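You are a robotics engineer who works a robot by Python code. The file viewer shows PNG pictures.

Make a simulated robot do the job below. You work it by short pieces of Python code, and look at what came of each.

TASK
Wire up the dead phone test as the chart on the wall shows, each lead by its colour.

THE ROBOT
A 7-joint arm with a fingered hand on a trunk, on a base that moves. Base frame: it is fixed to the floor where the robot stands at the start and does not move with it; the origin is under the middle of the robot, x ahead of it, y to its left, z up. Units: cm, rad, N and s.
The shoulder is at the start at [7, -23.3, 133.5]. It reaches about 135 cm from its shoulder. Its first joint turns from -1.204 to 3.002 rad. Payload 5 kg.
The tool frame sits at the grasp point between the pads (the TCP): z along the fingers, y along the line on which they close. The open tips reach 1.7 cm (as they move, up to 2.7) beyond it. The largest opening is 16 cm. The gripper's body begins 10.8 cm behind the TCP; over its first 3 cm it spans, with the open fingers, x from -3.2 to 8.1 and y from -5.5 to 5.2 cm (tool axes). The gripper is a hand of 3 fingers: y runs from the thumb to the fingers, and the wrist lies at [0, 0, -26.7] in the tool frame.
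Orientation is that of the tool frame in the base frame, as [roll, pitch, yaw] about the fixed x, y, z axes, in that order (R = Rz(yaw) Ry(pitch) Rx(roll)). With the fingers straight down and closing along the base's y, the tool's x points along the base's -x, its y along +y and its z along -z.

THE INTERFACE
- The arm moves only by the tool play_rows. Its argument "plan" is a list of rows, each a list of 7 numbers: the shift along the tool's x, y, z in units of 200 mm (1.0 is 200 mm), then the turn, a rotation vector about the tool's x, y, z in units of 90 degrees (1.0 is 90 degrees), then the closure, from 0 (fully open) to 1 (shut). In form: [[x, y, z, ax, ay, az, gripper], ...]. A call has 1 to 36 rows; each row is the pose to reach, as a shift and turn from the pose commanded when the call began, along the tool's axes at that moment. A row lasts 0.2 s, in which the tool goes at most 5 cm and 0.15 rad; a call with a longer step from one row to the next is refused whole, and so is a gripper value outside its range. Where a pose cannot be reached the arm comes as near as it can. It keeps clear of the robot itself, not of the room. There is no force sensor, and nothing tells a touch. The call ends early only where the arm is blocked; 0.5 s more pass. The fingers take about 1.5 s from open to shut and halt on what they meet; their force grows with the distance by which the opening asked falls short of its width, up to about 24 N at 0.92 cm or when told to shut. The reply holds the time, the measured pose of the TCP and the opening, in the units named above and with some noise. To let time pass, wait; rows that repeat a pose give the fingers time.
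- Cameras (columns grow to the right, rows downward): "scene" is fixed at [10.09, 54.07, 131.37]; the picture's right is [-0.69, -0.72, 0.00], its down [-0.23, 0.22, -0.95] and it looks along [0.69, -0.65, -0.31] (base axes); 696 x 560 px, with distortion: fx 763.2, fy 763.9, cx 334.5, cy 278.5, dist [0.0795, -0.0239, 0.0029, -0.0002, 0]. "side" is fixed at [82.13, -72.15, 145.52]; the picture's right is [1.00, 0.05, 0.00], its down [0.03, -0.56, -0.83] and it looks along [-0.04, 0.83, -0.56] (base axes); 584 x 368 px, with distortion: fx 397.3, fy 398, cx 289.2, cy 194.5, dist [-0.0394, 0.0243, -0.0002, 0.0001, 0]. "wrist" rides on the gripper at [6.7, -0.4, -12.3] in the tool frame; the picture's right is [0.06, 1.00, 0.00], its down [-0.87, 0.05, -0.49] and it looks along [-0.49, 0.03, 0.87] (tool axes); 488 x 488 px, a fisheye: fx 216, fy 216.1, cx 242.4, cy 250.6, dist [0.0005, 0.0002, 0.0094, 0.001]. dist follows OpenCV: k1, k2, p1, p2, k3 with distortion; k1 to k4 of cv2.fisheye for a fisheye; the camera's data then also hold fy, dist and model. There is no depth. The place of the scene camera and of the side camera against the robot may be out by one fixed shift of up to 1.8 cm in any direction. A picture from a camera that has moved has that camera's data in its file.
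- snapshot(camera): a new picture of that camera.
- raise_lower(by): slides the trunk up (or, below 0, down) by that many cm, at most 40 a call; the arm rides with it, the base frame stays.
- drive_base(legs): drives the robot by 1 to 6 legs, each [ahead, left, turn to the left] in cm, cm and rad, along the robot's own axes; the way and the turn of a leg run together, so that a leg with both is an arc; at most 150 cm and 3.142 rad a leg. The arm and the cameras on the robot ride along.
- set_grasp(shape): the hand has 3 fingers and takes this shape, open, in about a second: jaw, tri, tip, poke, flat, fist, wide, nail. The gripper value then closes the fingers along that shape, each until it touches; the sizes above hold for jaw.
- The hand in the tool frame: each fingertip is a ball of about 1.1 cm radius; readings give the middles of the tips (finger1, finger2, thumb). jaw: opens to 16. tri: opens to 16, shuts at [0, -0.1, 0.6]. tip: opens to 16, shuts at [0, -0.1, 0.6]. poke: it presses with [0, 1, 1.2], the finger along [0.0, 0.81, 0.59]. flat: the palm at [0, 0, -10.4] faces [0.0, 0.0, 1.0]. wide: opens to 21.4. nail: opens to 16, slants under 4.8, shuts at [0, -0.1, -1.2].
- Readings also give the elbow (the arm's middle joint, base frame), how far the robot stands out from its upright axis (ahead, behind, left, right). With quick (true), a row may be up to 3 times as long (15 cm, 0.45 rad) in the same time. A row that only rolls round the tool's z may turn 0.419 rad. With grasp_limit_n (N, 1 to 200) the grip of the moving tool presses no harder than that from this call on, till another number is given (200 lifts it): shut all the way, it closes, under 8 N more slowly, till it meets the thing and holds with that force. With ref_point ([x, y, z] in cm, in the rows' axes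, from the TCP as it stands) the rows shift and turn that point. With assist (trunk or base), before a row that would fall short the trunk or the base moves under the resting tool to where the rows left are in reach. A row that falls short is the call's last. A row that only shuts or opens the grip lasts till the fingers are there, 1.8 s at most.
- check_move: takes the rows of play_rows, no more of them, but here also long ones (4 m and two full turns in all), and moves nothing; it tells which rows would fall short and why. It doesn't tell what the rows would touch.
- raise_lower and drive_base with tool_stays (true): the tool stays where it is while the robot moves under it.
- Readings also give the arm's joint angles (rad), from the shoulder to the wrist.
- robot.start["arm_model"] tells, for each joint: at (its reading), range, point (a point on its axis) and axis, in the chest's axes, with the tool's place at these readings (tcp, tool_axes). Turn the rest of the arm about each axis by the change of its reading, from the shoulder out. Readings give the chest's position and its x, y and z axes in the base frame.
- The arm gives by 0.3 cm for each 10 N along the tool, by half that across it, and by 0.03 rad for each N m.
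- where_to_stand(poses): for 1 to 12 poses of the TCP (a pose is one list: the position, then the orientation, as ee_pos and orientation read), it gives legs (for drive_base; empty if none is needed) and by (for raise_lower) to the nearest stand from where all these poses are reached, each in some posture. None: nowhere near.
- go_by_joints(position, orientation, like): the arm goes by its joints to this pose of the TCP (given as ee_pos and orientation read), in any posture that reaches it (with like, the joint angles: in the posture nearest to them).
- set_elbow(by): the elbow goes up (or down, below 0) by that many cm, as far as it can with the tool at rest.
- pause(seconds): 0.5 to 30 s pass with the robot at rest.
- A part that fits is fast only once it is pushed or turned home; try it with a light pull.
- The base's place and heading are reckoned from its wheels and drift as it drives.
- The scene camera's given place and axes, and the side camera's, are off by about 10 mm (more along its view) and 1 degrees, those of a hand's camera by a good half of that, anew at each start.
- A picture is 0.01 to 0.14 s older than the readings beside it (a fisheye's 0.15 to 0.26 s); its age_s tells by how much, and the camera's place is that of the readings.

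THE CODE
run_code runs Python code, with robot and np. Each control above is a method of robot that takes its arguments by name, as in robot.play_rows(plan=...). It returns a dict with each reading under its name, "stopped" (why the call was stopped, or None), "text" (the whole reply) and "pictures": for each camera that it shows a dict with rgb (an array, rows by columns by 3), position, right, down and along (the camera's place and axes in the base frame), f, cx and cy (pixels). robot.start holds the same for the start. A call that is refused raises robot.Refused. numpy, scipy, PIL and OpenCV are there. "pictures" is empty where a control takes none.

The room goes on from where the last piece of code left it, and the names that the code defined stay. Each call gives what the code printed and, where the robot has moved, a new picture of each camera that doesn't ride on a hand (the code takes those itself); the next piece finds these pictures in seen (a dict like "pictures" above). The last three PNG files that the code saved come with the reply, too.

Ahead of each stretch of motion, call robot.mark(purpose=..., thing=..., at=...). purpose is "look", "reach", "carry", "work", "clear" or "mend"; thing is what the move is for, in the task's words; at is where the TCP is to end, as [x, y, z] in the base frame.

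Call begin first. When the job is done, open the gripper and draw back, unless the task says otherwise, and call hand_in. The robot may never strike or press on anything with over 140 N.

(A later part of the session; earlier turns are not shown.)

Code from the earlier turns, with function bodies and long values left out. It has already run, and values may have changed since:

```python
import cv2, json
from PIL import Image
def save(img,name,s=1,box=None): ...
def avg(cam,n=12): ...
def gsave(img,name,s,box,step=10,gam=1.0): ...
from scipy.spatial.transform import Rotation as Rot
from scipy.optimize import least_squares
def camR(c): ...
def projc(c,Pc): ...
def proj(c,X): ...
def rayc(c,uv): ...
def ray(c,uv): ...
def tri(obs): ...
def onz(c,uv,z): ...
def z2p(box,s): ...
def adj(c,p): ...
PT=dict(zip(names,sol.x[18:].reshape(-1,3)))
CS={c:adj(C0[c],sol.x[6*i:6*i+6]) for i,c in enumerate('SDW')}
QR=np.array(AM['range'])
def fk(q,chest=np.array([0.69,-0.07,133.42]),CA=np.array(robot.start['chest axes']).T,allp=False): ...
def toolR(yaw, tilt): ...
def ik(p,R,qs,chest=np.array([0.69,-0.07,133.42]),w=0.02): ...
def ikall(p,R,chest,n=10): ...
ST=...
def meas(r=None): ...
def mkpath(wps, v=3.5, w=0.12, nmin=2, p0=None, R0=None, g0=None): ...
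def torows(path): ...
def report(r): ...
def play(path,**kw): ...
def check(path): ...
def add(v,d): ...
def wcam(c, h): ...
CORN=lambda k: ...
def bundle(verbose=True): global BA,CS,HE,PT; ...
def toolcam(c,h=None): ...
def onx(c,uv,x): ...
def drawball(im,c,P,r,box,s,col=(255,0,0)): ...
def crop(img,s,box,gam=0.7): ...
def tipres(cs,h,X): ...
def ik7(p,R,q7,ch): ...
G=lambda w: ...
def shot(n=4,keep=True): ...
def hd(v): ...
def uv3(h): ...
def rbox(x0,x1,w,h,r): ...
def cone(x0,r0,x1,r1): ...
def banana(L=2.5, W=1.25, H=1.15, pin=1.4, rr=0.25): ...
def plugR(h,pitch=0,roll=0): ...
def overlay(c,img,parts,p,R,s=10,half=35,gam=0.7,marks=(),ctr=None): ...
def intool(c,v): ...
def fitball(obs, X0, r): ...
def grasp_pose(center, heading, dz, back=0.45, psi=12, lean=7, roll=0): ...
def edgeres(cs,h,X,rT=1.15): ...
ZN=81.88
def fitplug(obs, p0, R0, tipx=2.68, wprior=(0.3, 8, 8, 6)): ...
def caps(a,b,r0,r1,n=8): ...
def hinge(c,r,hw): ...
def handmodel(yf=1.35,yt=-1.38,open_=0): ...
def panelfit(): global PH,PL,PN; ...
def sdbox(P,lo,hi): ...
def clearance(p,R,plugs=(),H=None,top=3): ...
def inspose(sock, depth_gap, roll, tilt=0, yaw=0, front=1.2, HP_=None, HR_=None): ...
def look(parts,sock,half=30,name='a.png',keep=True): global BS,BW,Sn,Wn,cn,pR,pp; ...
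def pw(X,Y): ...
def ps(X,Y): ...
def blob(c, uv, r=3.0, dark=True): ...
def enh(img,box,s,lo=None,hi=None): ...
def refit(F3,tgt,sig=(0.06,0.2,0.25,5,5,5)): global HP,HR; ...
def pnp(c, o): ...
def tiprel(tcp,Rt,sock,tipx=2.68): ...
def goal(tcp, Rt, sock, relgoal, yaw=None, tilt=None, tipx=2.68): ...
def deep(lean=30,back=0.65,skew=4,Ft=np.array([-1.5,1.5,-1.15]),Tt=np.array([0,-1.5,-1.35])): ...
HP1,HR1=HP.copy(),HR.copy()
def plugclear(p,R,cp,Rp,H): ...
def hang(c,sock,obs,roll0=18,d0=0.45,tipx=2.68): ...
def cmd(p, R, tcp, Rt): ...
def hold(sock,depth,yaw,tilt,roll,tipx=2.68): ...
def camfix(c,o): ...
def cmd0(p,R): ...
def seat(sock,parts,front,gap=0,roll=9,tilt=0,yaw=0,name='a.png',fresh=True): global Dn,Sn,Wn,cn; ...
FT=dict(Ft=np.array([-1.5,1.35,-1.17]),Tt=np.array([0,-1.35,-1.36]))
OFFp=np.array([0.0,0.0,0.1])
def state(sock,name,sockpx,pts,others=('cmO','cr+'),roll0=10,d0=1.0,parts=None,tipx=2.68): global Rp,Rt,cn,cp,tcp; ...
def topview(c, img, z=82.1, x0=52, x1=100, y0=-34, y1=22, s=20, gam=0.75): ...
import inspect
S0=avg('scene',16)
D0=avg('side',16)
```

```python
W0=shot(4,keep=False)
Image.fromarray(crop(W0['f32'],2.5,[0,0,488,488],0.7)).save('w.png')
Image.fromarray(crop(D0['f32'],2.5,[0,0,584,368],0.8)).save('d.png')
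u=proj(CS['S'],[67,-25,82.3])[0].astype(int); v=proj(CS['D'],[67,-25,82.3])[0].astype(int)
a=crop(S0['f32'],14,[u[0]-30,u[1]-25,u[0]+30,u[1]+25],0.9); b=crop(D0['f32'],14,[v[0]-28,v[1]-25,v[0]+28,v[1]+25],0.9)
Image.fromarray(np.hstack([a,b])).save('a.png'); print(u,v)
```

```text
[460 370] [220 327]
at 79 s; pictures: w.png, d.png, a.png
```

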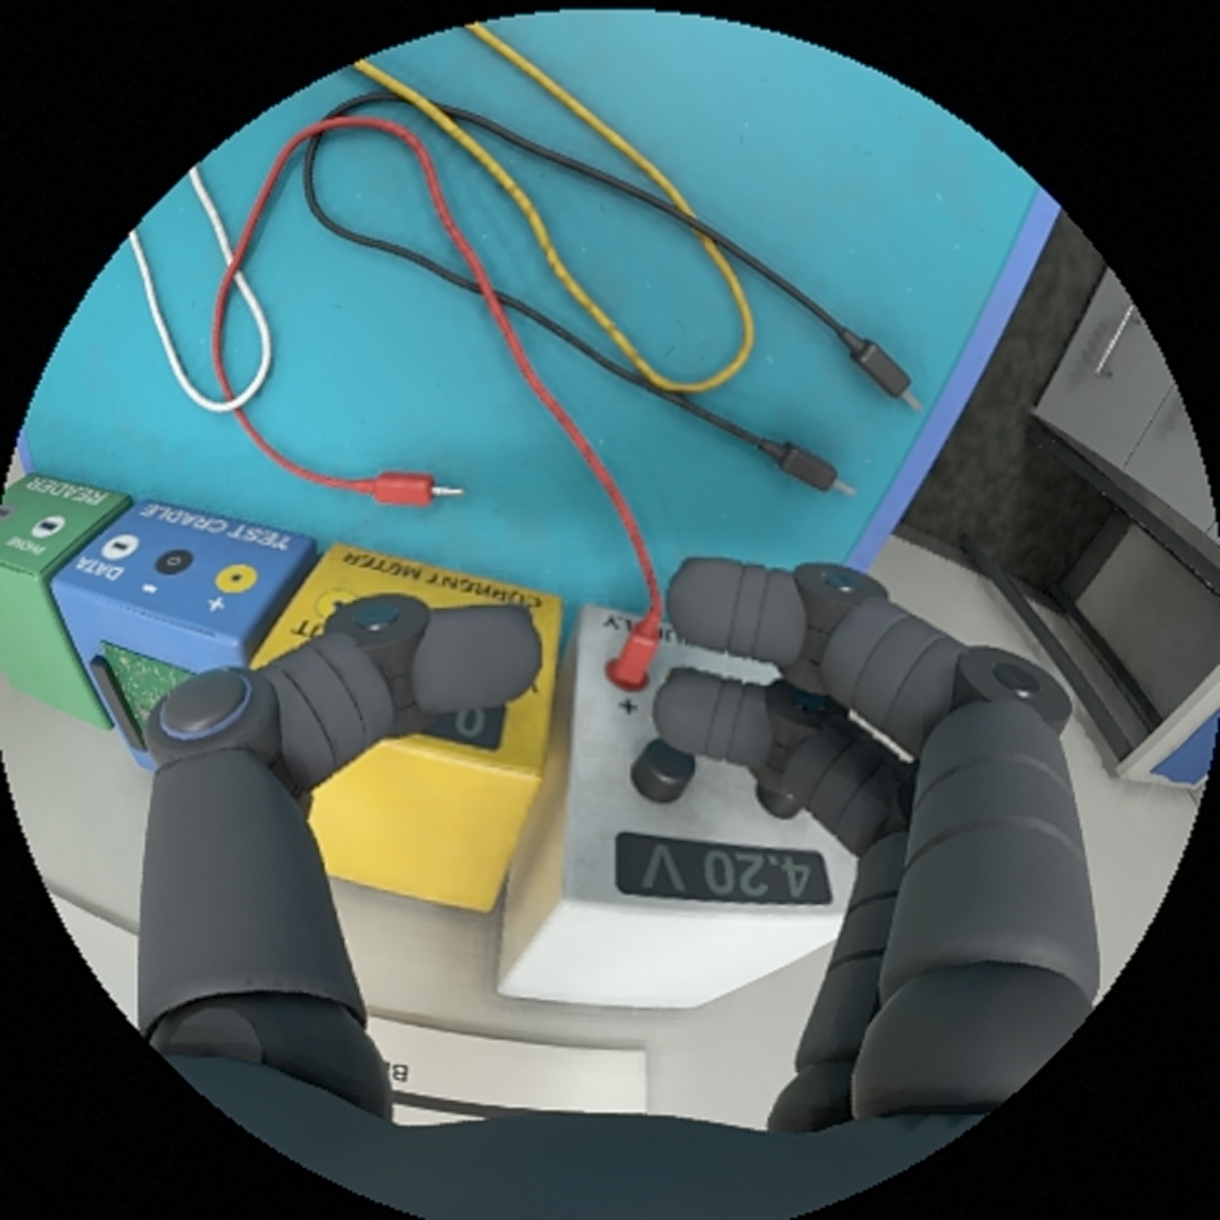

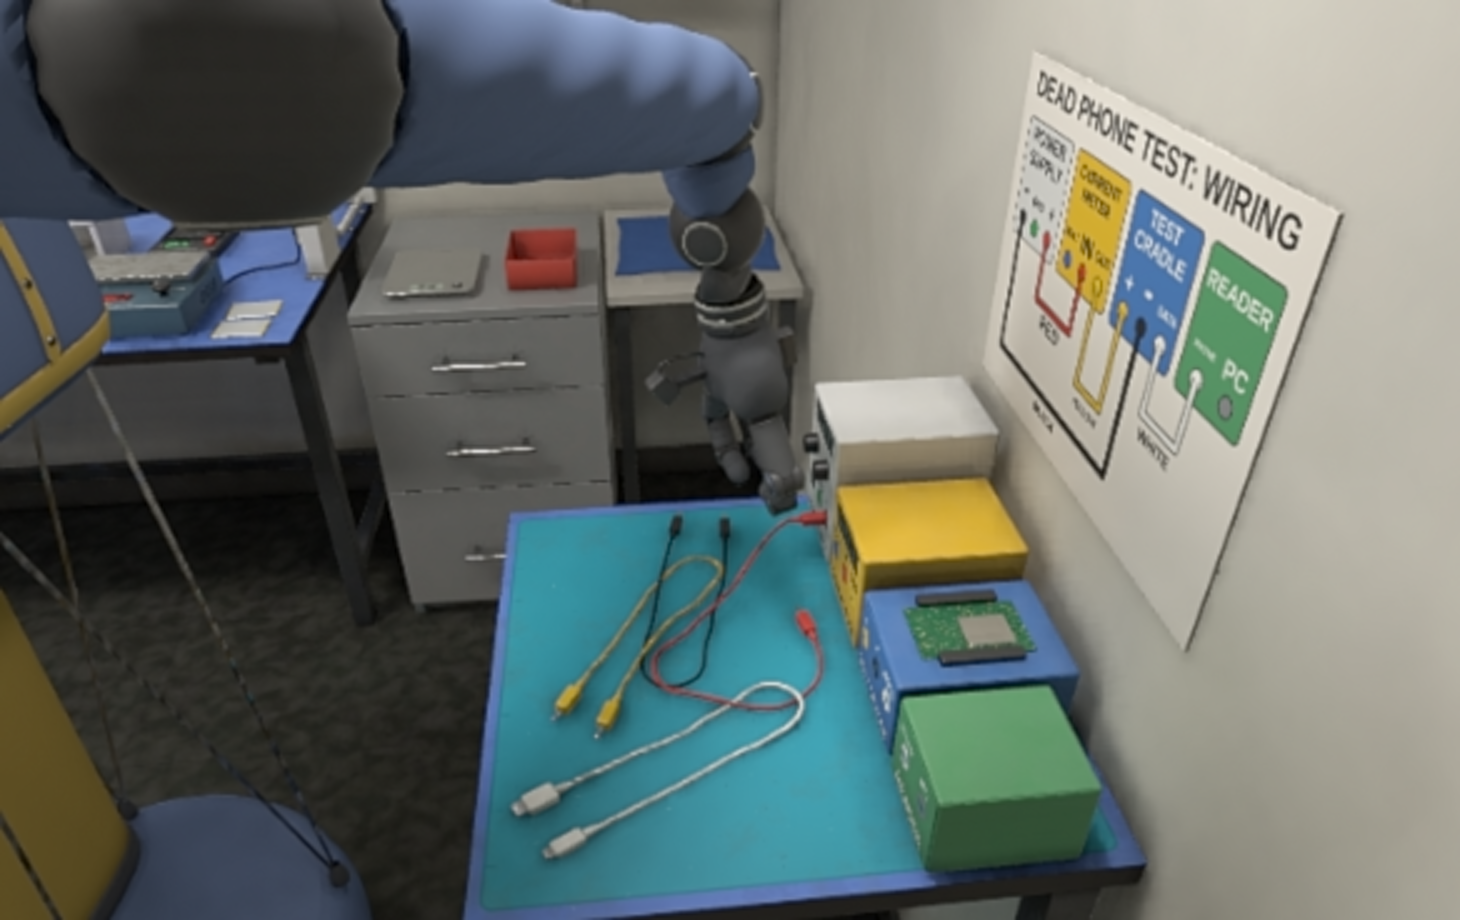

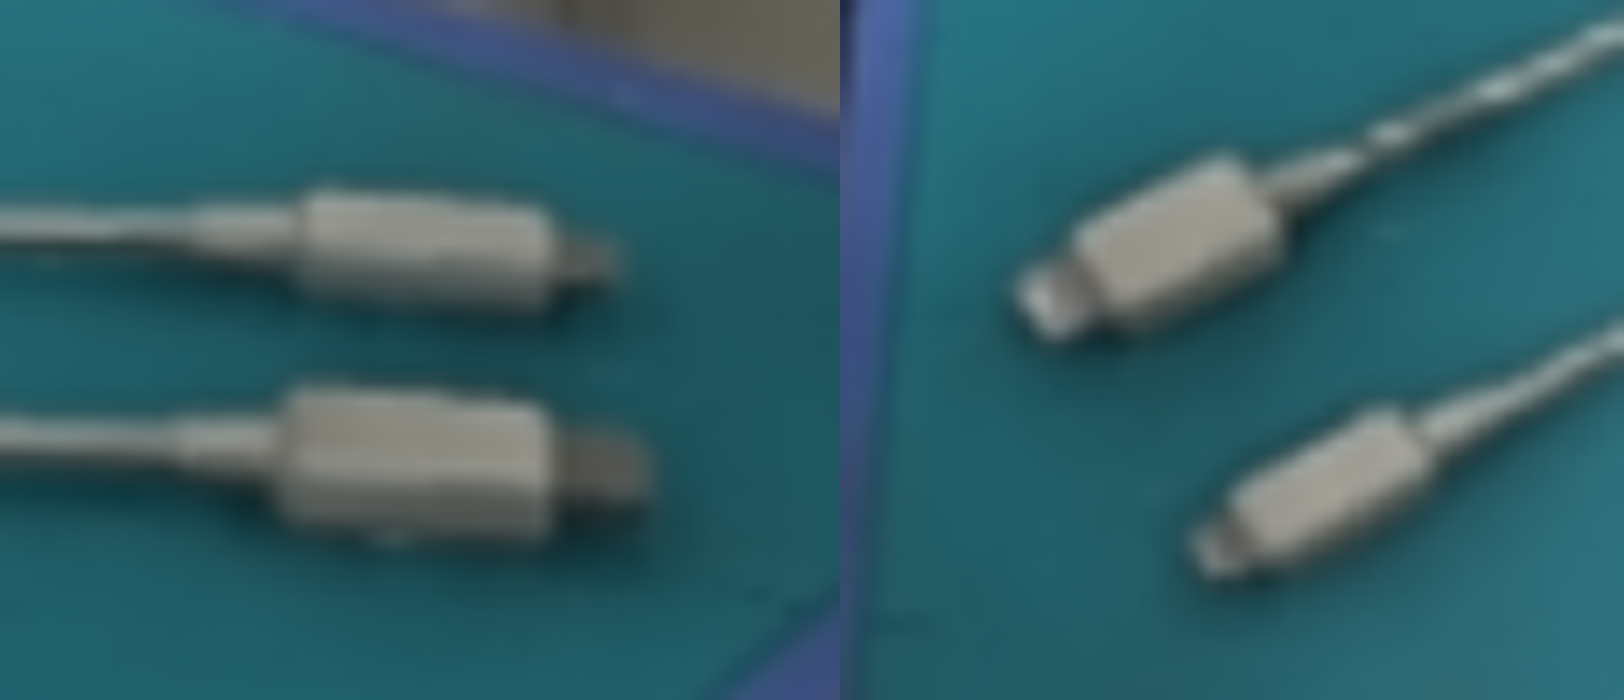

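```python
T={'wC':grasp_pose([68.45,-26.9,0],-144,0),'wA':grasp_pose([65.7,-23,0],-141,0),'y1':grasp_pose([70.1,-14.3,0],-108,0),'y2':grasp_pose([66.1,-12.8,0],-113,0)}
HP1_=np.array([-1.08,-0.07,0.15])
def q7range(p,R,ch,q7s):
    out=[]
    for q7 in q7s:
        q,e=ik7(p,R,q7,ch)
        if e<0.05:
            pts=fk(np.r_[q,q7],ch,allp=True)[2]; out.append((round(q7,2),np.round(q,2).tolist(),np.round(pts[3]).tolist()))
    return out
for dx,dy in [(0,0),(0,20),(-10,20),(0,30),(-8,30),(-12,25)]:
    ch=np.array([0.69+dx,-0.07+dy,133.42]); print('base',dx,dy)
    for k in ('wC','y2'):
        o=q7range(*T[k],ch,[2.5,2.7,2.9])
        print('  ',k,o)
    p,R=inspose(PT['rdP'],0,0,HP_=HP1,HR_=HR1); q,e=ik(p,R,np.array([1.69,.28,-1.85,1.61,-1.22,-.05,.93]),ch); print('   rdP',q.round(2),round(e,2))
    p,R=inspose(PT['cr-'],0,-28,HP_=HP1,HR_=HR1); q,e=ik(p,R,np.array([1.69,.28,-1.85,1.61,-1.22,-.05,.93]),ch); print('   cr-',q.round(2),round(e,2))
    p,R=inspose(PT['ps-'],0,-25,HP_=HP1,HR_=HR1); q,e=ik(p,R,np.array([1.69,.28,-1.85,1.61,-1.22,-.05,.93]),ch); print('   ps-',q.round(2),round(e,2))
```

```text
base 0 0
   wC []
   y2 []
   rdP [ 1.67  0.51 -2.02  1.4  -1.12  0.06  0.67] 0.0
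   cr- [ 1.77  0.05 -2.33  1.33 -1.29  0.03  0.99] 0.0
   ps- [ 1.69 -0.36 -2.28  0.97 -1.38  0.23  1.04] 0.0
base 0 20
   wC []
   y2 [(2.9, [1.81, 0.72, -2.3, 1.93, -1.1, -0.03], [50.0, -38.0, 141.0])]
   rdP [ 1.65  0.74 -1.99  1.33 -1.14  0.08  0.38] 0.0
   cr- [ 1.77  0.38 -2.3   1.45 -1.27 -0.14  0.81] 0.0
   ps- [ 1.79 -0.03 -2.31  1.39 -1.27  0.09  1.12] 0.0
base -10 20
   wC [(2.9, [1.53, 0.84, -1.86, 1.43, -1.37, 0.01], [37.0, -43.0, 131.0])]
   y2 [(2.7, [1.61, 0.71, -1.98, 1.65, -1.3, -0.03], [42.0, -37.0, 134.0])]
   rdP [ 1.6   0.54 -1.99  0.92 -1.15  0.21  0.21] 0.0
   cr- [ 1.66  0.29 -2.2   1.08 -1.29 -0.11  0.56] 0.0
   ps- [ 1.68 -0.08 -2.27  1.01 -1.32  0.11  0.84] 0.0
base 0 30
   wC [(2.9, [1.79, 1.02, -2.26, 1.64, -1.18, 0.08], [39.0, -40.0, 138.0])]
   y2 [(2.7, [1.79, 0.9, -2.26, 1.88, -1.16, -0.05], [44.0, -35.0, 139.0])]
   rdP [ 1.63  0.82 -1.97  1.23 -1.15  0.1   0.21] 0.0
   cr- [ 1.74  0.54 -2.25  1.44 -1.27 -0.23  0.66] 0.0
   ps- [ 1.8   0.13 -2.32  1.5  -1.25  0.    1.07] 0.0
base -8 30
   wC [(2.9, [1.84, 0.83, -2.45, 1.45, -1.04, 0.26], [38.0, -33.0, 141.0])]
   y2 [(2.7, [1.91, 0.69, -2.52, 1.71, -0.94, 0.14], [42.0, -28.0, 145.0])]
   rdP [ 1.6   0.64 -1.98  0.89 -1.16  0.22  0.08] 0.0
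   cr- [ 1.66  0.46 -2.16  1.16 -1.27 -0.2   0.48] 0.0
   ps- [ 1.73  0.09 -2.28  1.23 -1.28  0.03  0.88] 0.0
base -12 25
   wC [(2.9, [1.75, 0.77, -2.3, 1.37, -1.13, 0.24], [37.0, -35.0, 139.0])]
   y2 [(2.7, [1.82, 0.64, -2.37, 1.62, -1.03, 0.14], [41.0, -30.0, 142.0])]
   rdP [ 1.58  0.51 -2.    0.74 -1.16  0.28  0.08] 0.0
   cr- [ 1.63  0.34 -2.14  0.99 -1.29 -0.16  0.44] 0.0
   ps- [ 1.68 -0.02 -2.26  1.   -1.31  0.07  0.78] 0.0
at 79 s; pictures: none, as the robot has not moved
```

```python
for uv in [(365/2.5,622/2.5),(420/2.5,608/2.5),(200/2.5,510/2.5),(20/2.5,560/2.5)]:
    print(uv,onz(CS['D'],np.array(uv),0).round(0))
print(onz(CS['D'],np.array([290/2.5,345/2.5]),80).round(0),onz(CS['D'],np.array([100/2.5,352/2.5]),80).round(0))
def eul(R): return list(Rot.from_matrix(R).as_euler('xyz'))
poses=[[float(x) for x in list(T[k][0])+eul(T[k][1])] for k in T]
for s,rl in [('rdP',0),('crD',0),('cr-',-28),('cmI',-27),('ps-',-25)]:
    p,R=inspose(PT[s],0,rl,HP_=HP1,HR_=HR1); poses.append([float(x) for x in list(p)+eul(R)])
print(robot.where_to_stand(poses=poses)['text'])
for dx,dy in [(-8,28),(-10,28),(-10,32)]:
    ch=np.array([0.69+dx,-0.07+dy,133.42]); print('base',dx,dy)
    for k in ('wC','wA','y2'):
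        o=q7range(*T[k],ch,[2.5,2.6,2.7,2.8,2.9,2.97])
        print('  ',k,[(a[0],a[1][4],a[2]) for a in o])
```

```text
(146.0, 248.8) [-2. 85.  0.]
(168.0, 243.2) [ 9. 90.  0.]
(80.0, 204.0) [-58. 124.   0.]
(8.0, 224.0) [-91. 102.   0.]
[12. 58. 80.] [-15.  55.  80.]
legs: [[0.0, 15.0, 0.0]]
by: 0.0
base -8 28
   wC [(2.8, -1.33, [36.0, -38.0, 132.0]), (2.9, -1.11, [38.0, -36.0, 140.0]), (2.97, -0.97, [40.0, -33.0, 143.0])]
   wA [(2.9, -1.22, [36.0, -38.0, 137.0]), (2.97, -1.05, [38.0, -35.0, 142.0])]
   y2 [(2.6, -1.3, [39.0, -35.0, 134.0]), (2.7, -1.02, [42.0, -30.0, 143.0])]
base -10 28
   wC [(2.8, -1.27, [36.0, -36.0, 134.0]), (2.9, -1.07, [38.0, -34.0, 140.0]), (2.97, -0.94, [39.0, -32.0, 144.0])]
   wA [(2.8, -1.43, [33.0, -38.0, 129.0]), (2.9, -1.17, [36.0, -36.0, 138.0]), (2.97, -1.02, [38.0, -33.0, 143.0])]
   y2 [(2.6, -1.22, [39.0, -33.0, 136.0]), (2.7, -0.98, [42.0, -28.0, 144.0])]
base -10 32
   wC [(2.7, -1.33, [34.0, -34.0, 132.0]), (2.8, -1.13, [36.0, -32.0, 138.0])]
   wA [(2.8, -1.23, [34.0, -34.0, 136.0]), (2.9, -1.02, [36.0, -31.0, 142.0])]
   y2 [(2.5, -1.31, [36.0, -32.0, 133.0]), (2.6, -1.05, [39.0, -28.0, 142.0])]
at 79 s; pictures: scene, side
```

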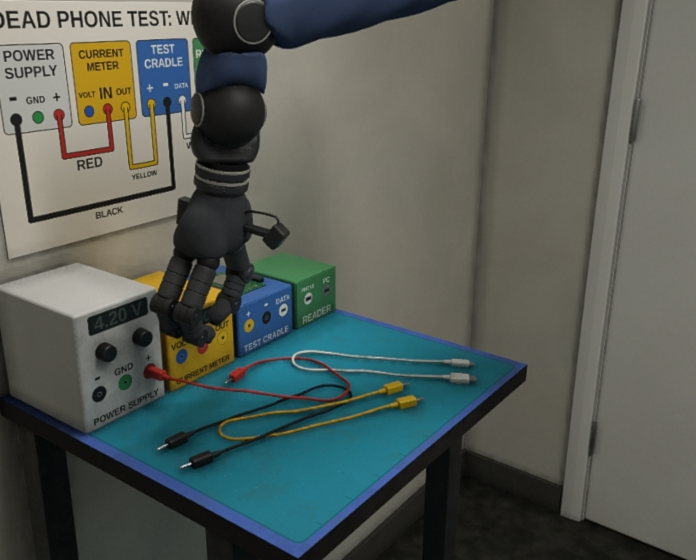

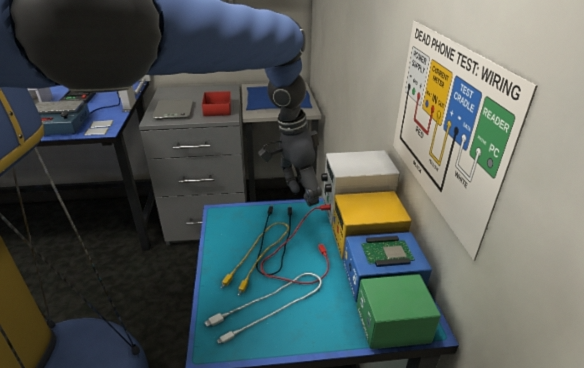

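```python
W0=shot(6,keep=True)
robot.mark(purpose='reach',thing='white lead',at=[82.5,5.5,92.5])
r=robot.drive_base(legs=[[-7,34,0]],tool_stays=True)
print(r['text'])
ST['last']=r
W1=shot(6,keep=True)
Image.fromarray(np.hstack([crop(W0['f32'],2,[0,0,488,488],0.7),crop(W1['f32'],2,[0,0,488,488],0.7)])).save('w.png')
print(W0['tcp'],W1['tcp'],np.degrees(Rot.from_matrix(W1['Rt']@W0['Rt'].T).as_rotvec()))
```

```text
clock: 86.1
ee_pos: [82.67, 4.93, 92.64]
orientation: [-3.14, 0.177, -2.749]
gripper_width: 2.46
shape: nail
fingertips: [[1.44, 2.39, -1.16], [-1.55, 2.38, -1.2], [-0.05, -2.46, -1.25]]
joint angles: [1.737, 0.709, -1.948, 1.557, -1.143, 0.045, 0.461]
elbow: [44.79, -23.64, 139.71]
trunk travel left (down, up): [-72.4, 21.6]
robot x, y, heading: [-6.57, 33.78, -0.004]
stands out: [93.4, 28.0, 28.0, 67.5]
chest position: [-6.15, 32.9, 133.32]
chest axes: [[1.0, -0.0014, -0.0051], [0.0014, 1.0, 0.0044], [0.0051, -0.0044, 1.0]]
[82.587  5.322 92.646] [82.819  4.811 92.621] [ 0.217 -0.081 -0.093]
at 86 s; pictures: scene, side, w.png
```

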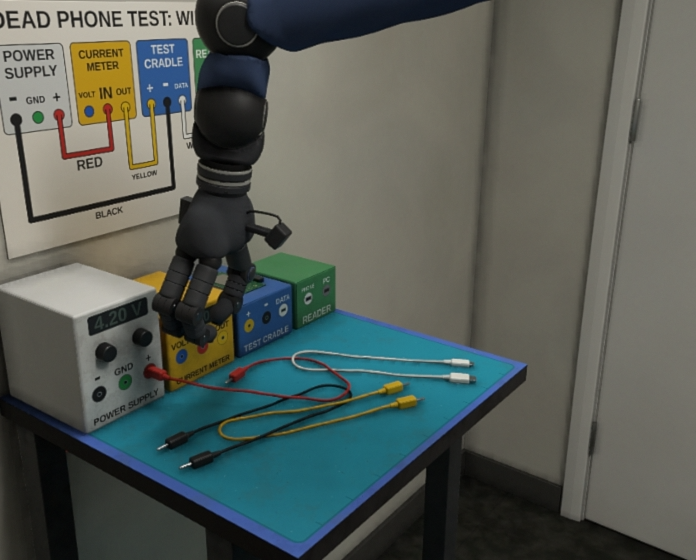

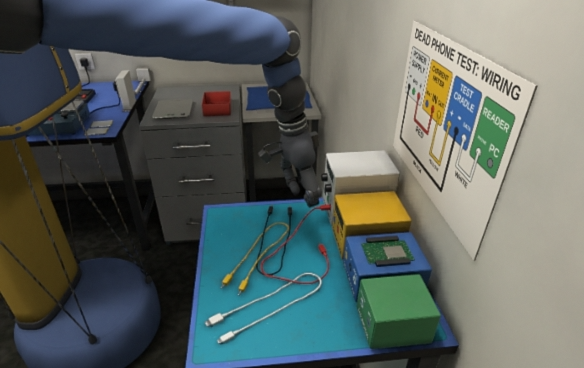

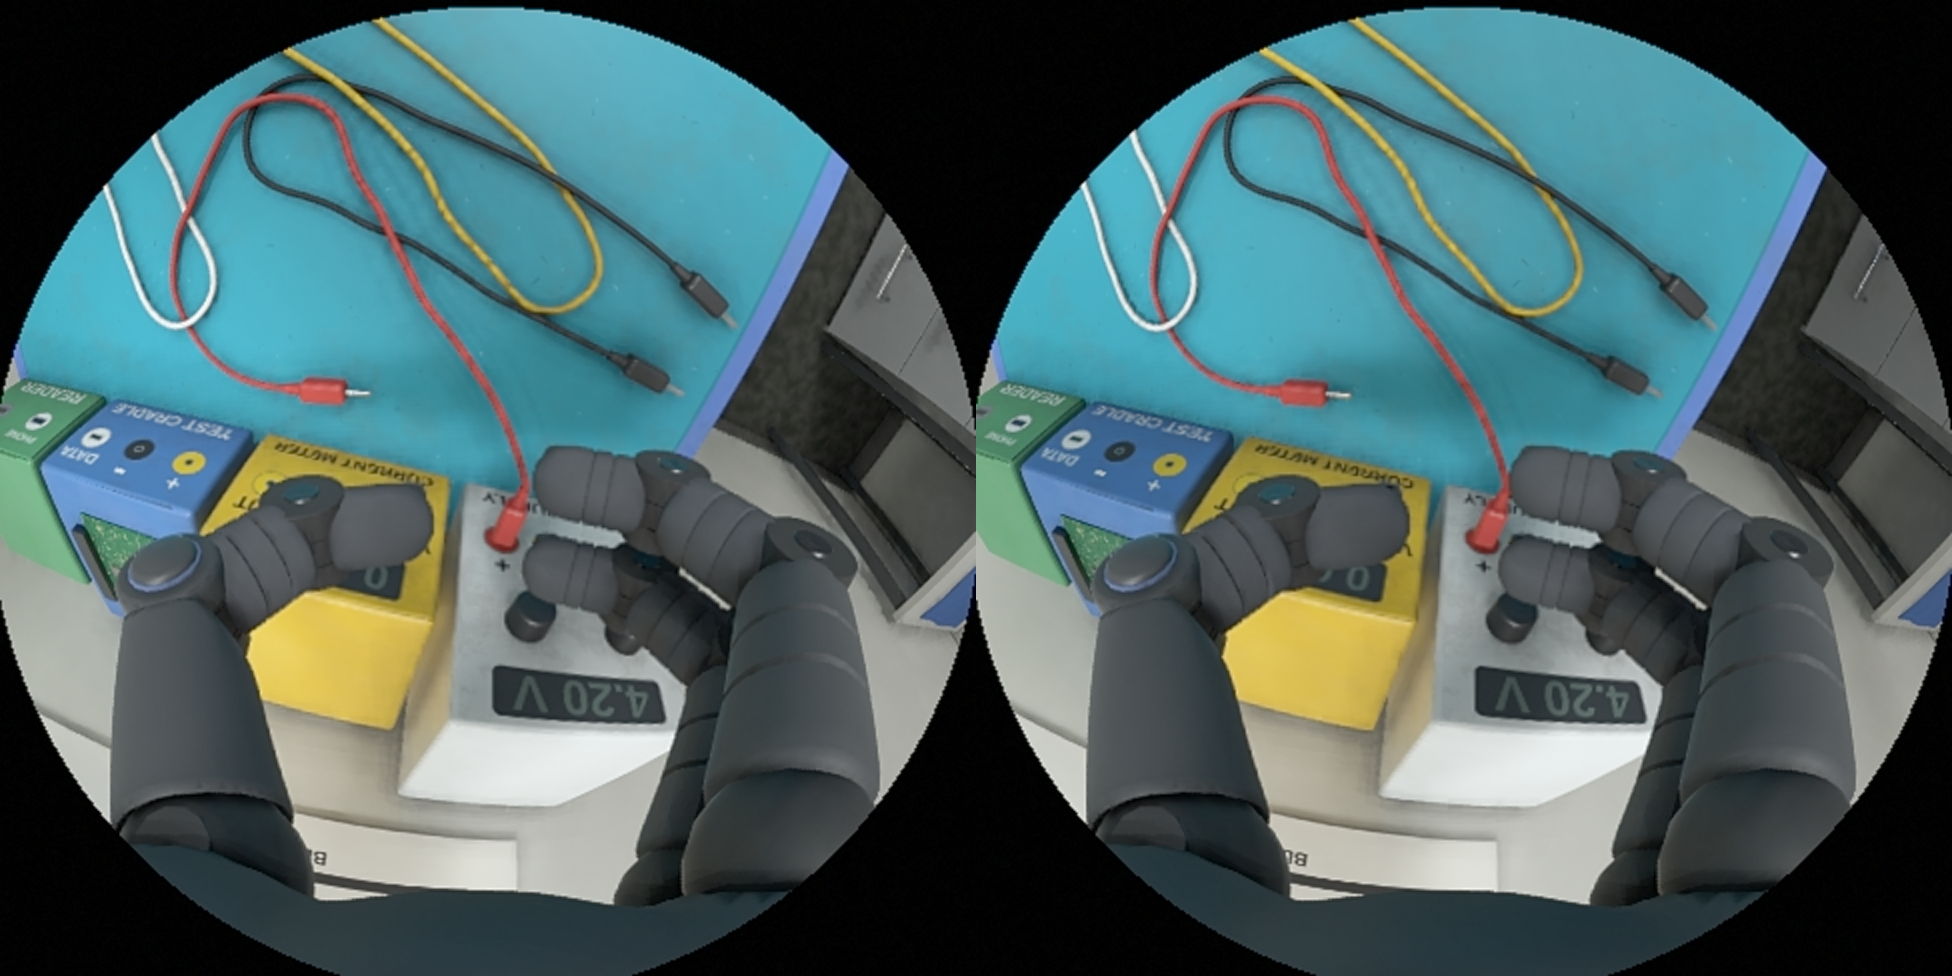

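```python
def track(A,B,pts,win=15):
    ga=np.clip(A['f32'].mean(2),0,255).astype(np.uint8); gb=np.clip(B['f32'].mean(2)*A['f32'].mean()/B['f32'].mean(),0,255).astype(np.uint8)
    def hp(g): 
        g=g.astype(np.float32); return np.clip(128+2*(g-cv2.GaussianBlur(g,(0,0),5)),0,255).astype(np.uint8)
    p1,st,er=cv2.calcOpticalFlowPyrLK(hp(ga),hp(gb),np.array(pts,np.float32).reshape(-1,1,2),None,winSize=(win,win),maxLevel=1)
    return p1.reshape(-1,2),er.ravel()
c0=wcam(W0,HE); c1=wcam(W1,HE)
X=[PT[k] for k in ['cr+','cr-','crD','rdP','ps+','psTFR','psTBR','crTFR','cmTBR']]
for uv,z in [((336,196),82.4),((160,195),82.5),((352,146),82.4),((325,186),82.5),((363,160),82.4),((90,163),82.4),((92,108),82.3),((126,50),82.5),((275,86),82.3),((270,156),82.3),((140,95),82.1)]:
    X.append(onz(c0,np.array(uv,float),z))
X=np.array(X); u0=proj(c0,X); u1,er=track(W0,W1,u0)
def res(v): return ((proj(adj(c0,v),X)-u1)).ravel()
s=least_squares(res,np.zeros(6),loss='soft_l1',f_scale=0.2); print(s.x[:3],np.degrees(s.x[3:])); print(s.fun.reshape(-1,2).round(1).T)
print('reported',c1['position']-c0['position'],np.degrees(Rot.from_matrix(camR(c1)@camR(c0).T).as_rotvec()))
print(W0['spread'],W1['spread'])
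for Wx in (W0,W1):
    cx=wcam(Wx,HE); o={k:blob(Wx,proj(cx,PT[k])[0]+(0 if Wx is W0 else 0),2.6) for k in ['cr+']}; print(o,proj(cx,PT['cr+']))
```

```text
[ 0.011 -0.187  0.036] [-0.126  0.074 -0.243]
[[-0.   0.1 -0.  -0.   0.2 -0.2 -0.3 -0.   2.4  0.1  0.   0.   0.9 -0.3 -0.1 -0.  -0.1  0.  -0.5  0.5]
 [ 0.   0.1  0.   0.1 -0.  -0.  -0.1  0.   1.2 -0.  -0.1 -0.1  0.3  0.1 -0.1 -0.1 -0.1  0.2 -0.4  0.2]]
reported [ 0.212 -0.537 -0.049] [ 0.217 -0.081 -0.093]
[0. 0. 0.] [0. 0. 0.]
{'cr+': array([ 94.007, 230.578])} [[ 96.871 230.761]]
{'cr+': array([ 96.276, 231.566])} [[100.34  231.091]]
at 86 s; pictures: none, as the robot has not moved
```

```python
DRIFT=np.array([0.2,-0.3,-0.03])
_shot0=shot
def shot(n=4,keep=True):
    c=_shot0(n,keep); c['position']=c['position']-DRIFT; c['tcp']=c['tcp']-DRIFT; return c
def meas(r=None):
    r=r or ST['last']; return np.array(r['ee_pos'],float)-DRIFT,Rot.from_euler('xyz',r['orientation']).as_matrix()
ST['p']=ST['p']+np.array([0.01,-0.19,0.04]); ST['R']=Rot.from_euler('z',-0.2,degrees=True).as_matrix()@ST['R']
S0=avg('scene',16); D0=avg('side',16)
USA=[rbox(-1.2,1.2,1.7,0.9,0.15),rbox(1.2,2.4,1.2,0.45,0.04),cone(-2.2,0.22,-1.2,0.3)]
USC=[rbox(-1.2,1.2,1.2,0.7,0.2),rbox(1.2,1.95,0.83,0.26,0.1),cone(-2.2,0.22,-1.2,0.3)]
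pA=np.array([65.75,-22.95,82.38]); RA=plugR(-141); pC=np.array([68.5,-26.85,82.28]); RC=plugR(-144)
a=np.hstack([overlay(CS['S'],S0['f32'],USA,pA,RA,16,24,1),overlay(CS['D'],D0['f32'],USA,pA,RA,24,16,1)])
b=np.hstack([overlay(CS['S'],S0['f32'],USC,pC,RC,16,24,1),overlay(CS['D'],D0['f32'],USC,pC,RC,24,16,1)])
Image.fromarray(np.vstack([a,b])).save('a.png')
u=proj(CS['S'],[67,-25,82.3])[0].astype(int); v=proj(CS['D'],[67,-25,82.3])[0].astype(int)
a=crop(S0['f32'],14,[u[0]-30,u[1]-25,u[0]+30,u[1]+25],1.2); b=crop(D0['f32'],14,[v[0]-28,v[1]-25,v[0]+28,v[1]+25],1.2)
Image.fromarray(np.hstack([a,b])).save('b.png')
ph,Rh=grasp_pose([67.3,-24.7,0],-142,5.5)
path=mkpath([(np.array([76.5,-9,93.5]),toolR(-52,6),G(2.6)),(ph,Rh,G(2.6))]); print(len(path)); check(path)
```

```text
27
every row is in reach
fingertips at the last pose, as now bent (base frame): [[71.0, -24.6, 88.4], [69.2, -26.9, 88.6], [66.4, -22.6, 88.8]]
at 86 s; pictures: scene, side, a.png, b.png
```

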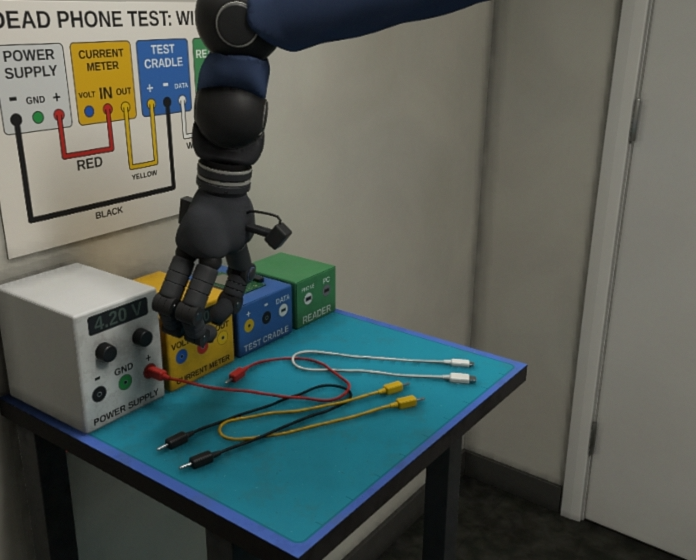

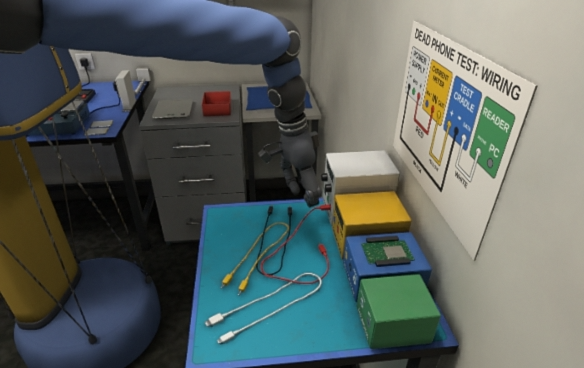

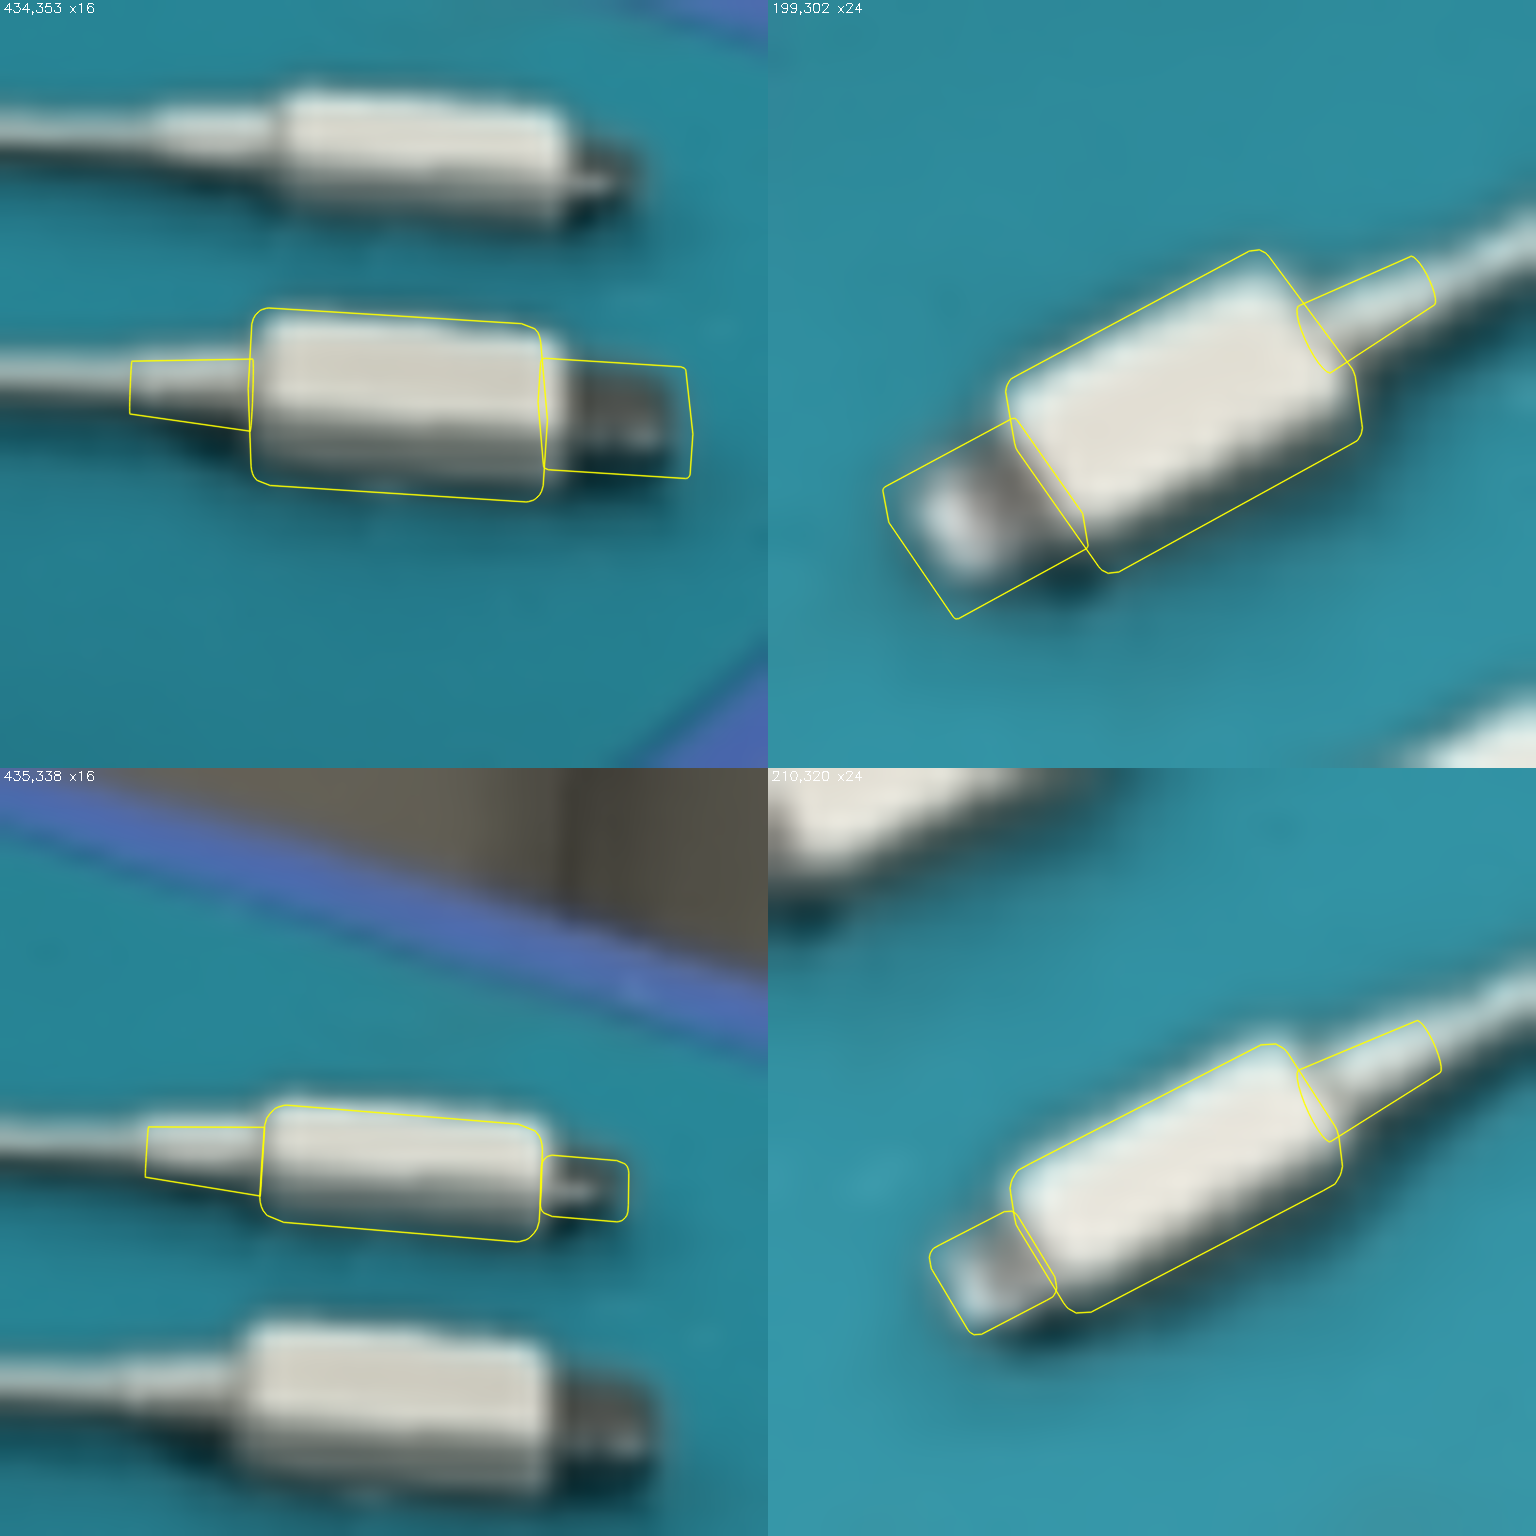

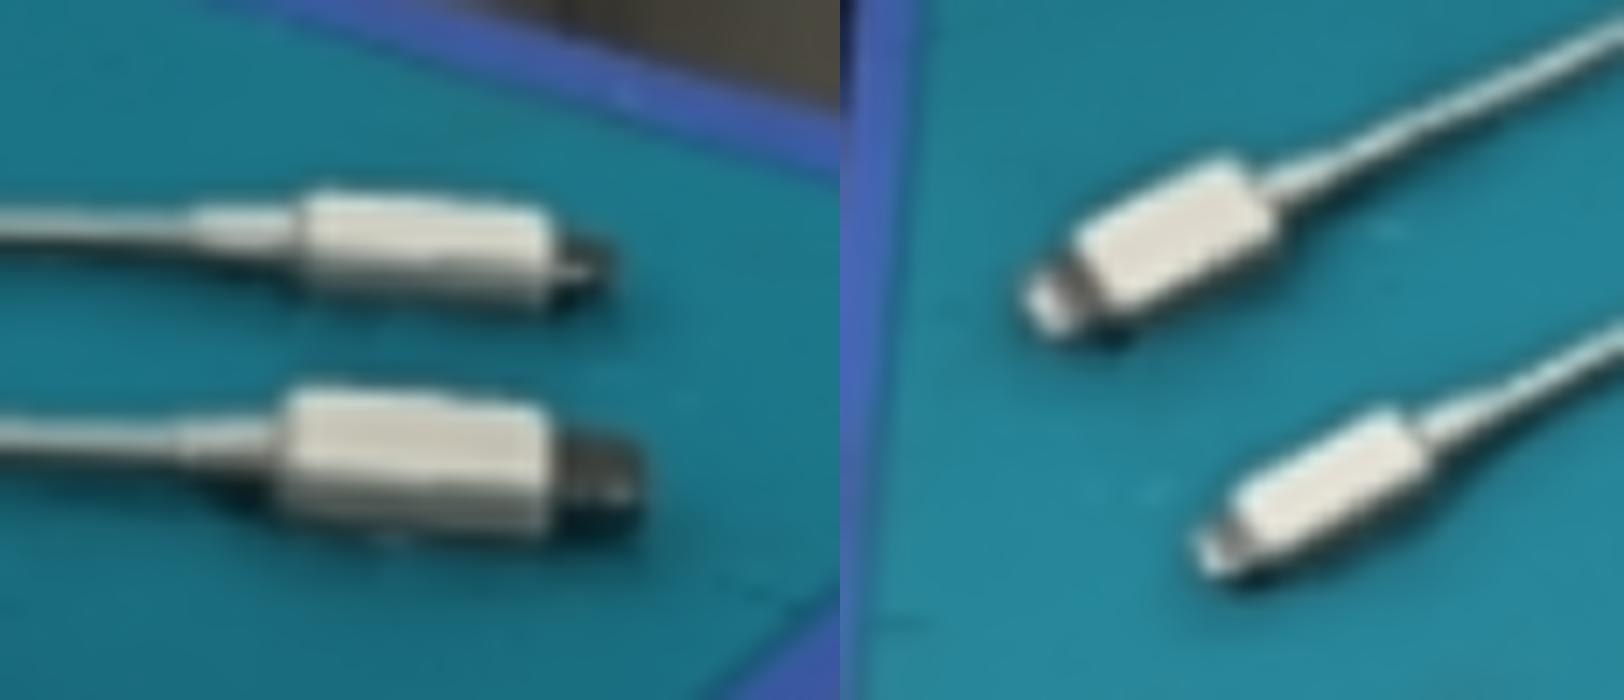

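```python
robot.mark(purpose='reach',thing='white lead',at=[float(x) for x in ph])
r=play(path)
Wn=shot(6); cn=wcam(Wn,HE); print(Wn['tcp'])
Sn=avg('scene',6); Dn=avg('side',6)
Image.fromarray(crop(Wn['f32'],2,[0,0,488,488],0.8)).save('w.png')
ctr=(pA+pC)/2
a=np.hstack([overlay(cn,Wn['f32'],[],pA,RA,14,56,1.2,ctr=ctr)])
Image.fromarray(a).save('a.png')
a=np.hstack([overlay(cn,Wn['f32'],USA,pA,RA,12,32,1.2),overlay(cn,Wn['f32'],USC,pC,RC,12,32,1.2)])
Image.fromarray(a).save('b.png')
```

```text
stopped None | t 91.8 | pos [ 68.02 -23.85  87.46] err [0.003 0.092 0.16 ] roterr deg [-0.159 -0.233 -0.092] | open 2.46
  tips [[1.44, 2.39, -1.16], [-1.55, 2.38, -1.2], [-0.05, -2.46, -1.25]] q [1.765, 0.991, -2.101, 1.522, -1.325, 0.096, 2.782] elbow [33.48, -35.25, 138.26]
[ 68.05  -23.995  87.403]
at 92 s; pictures: scene, side, w.png, a.png, b.png
```

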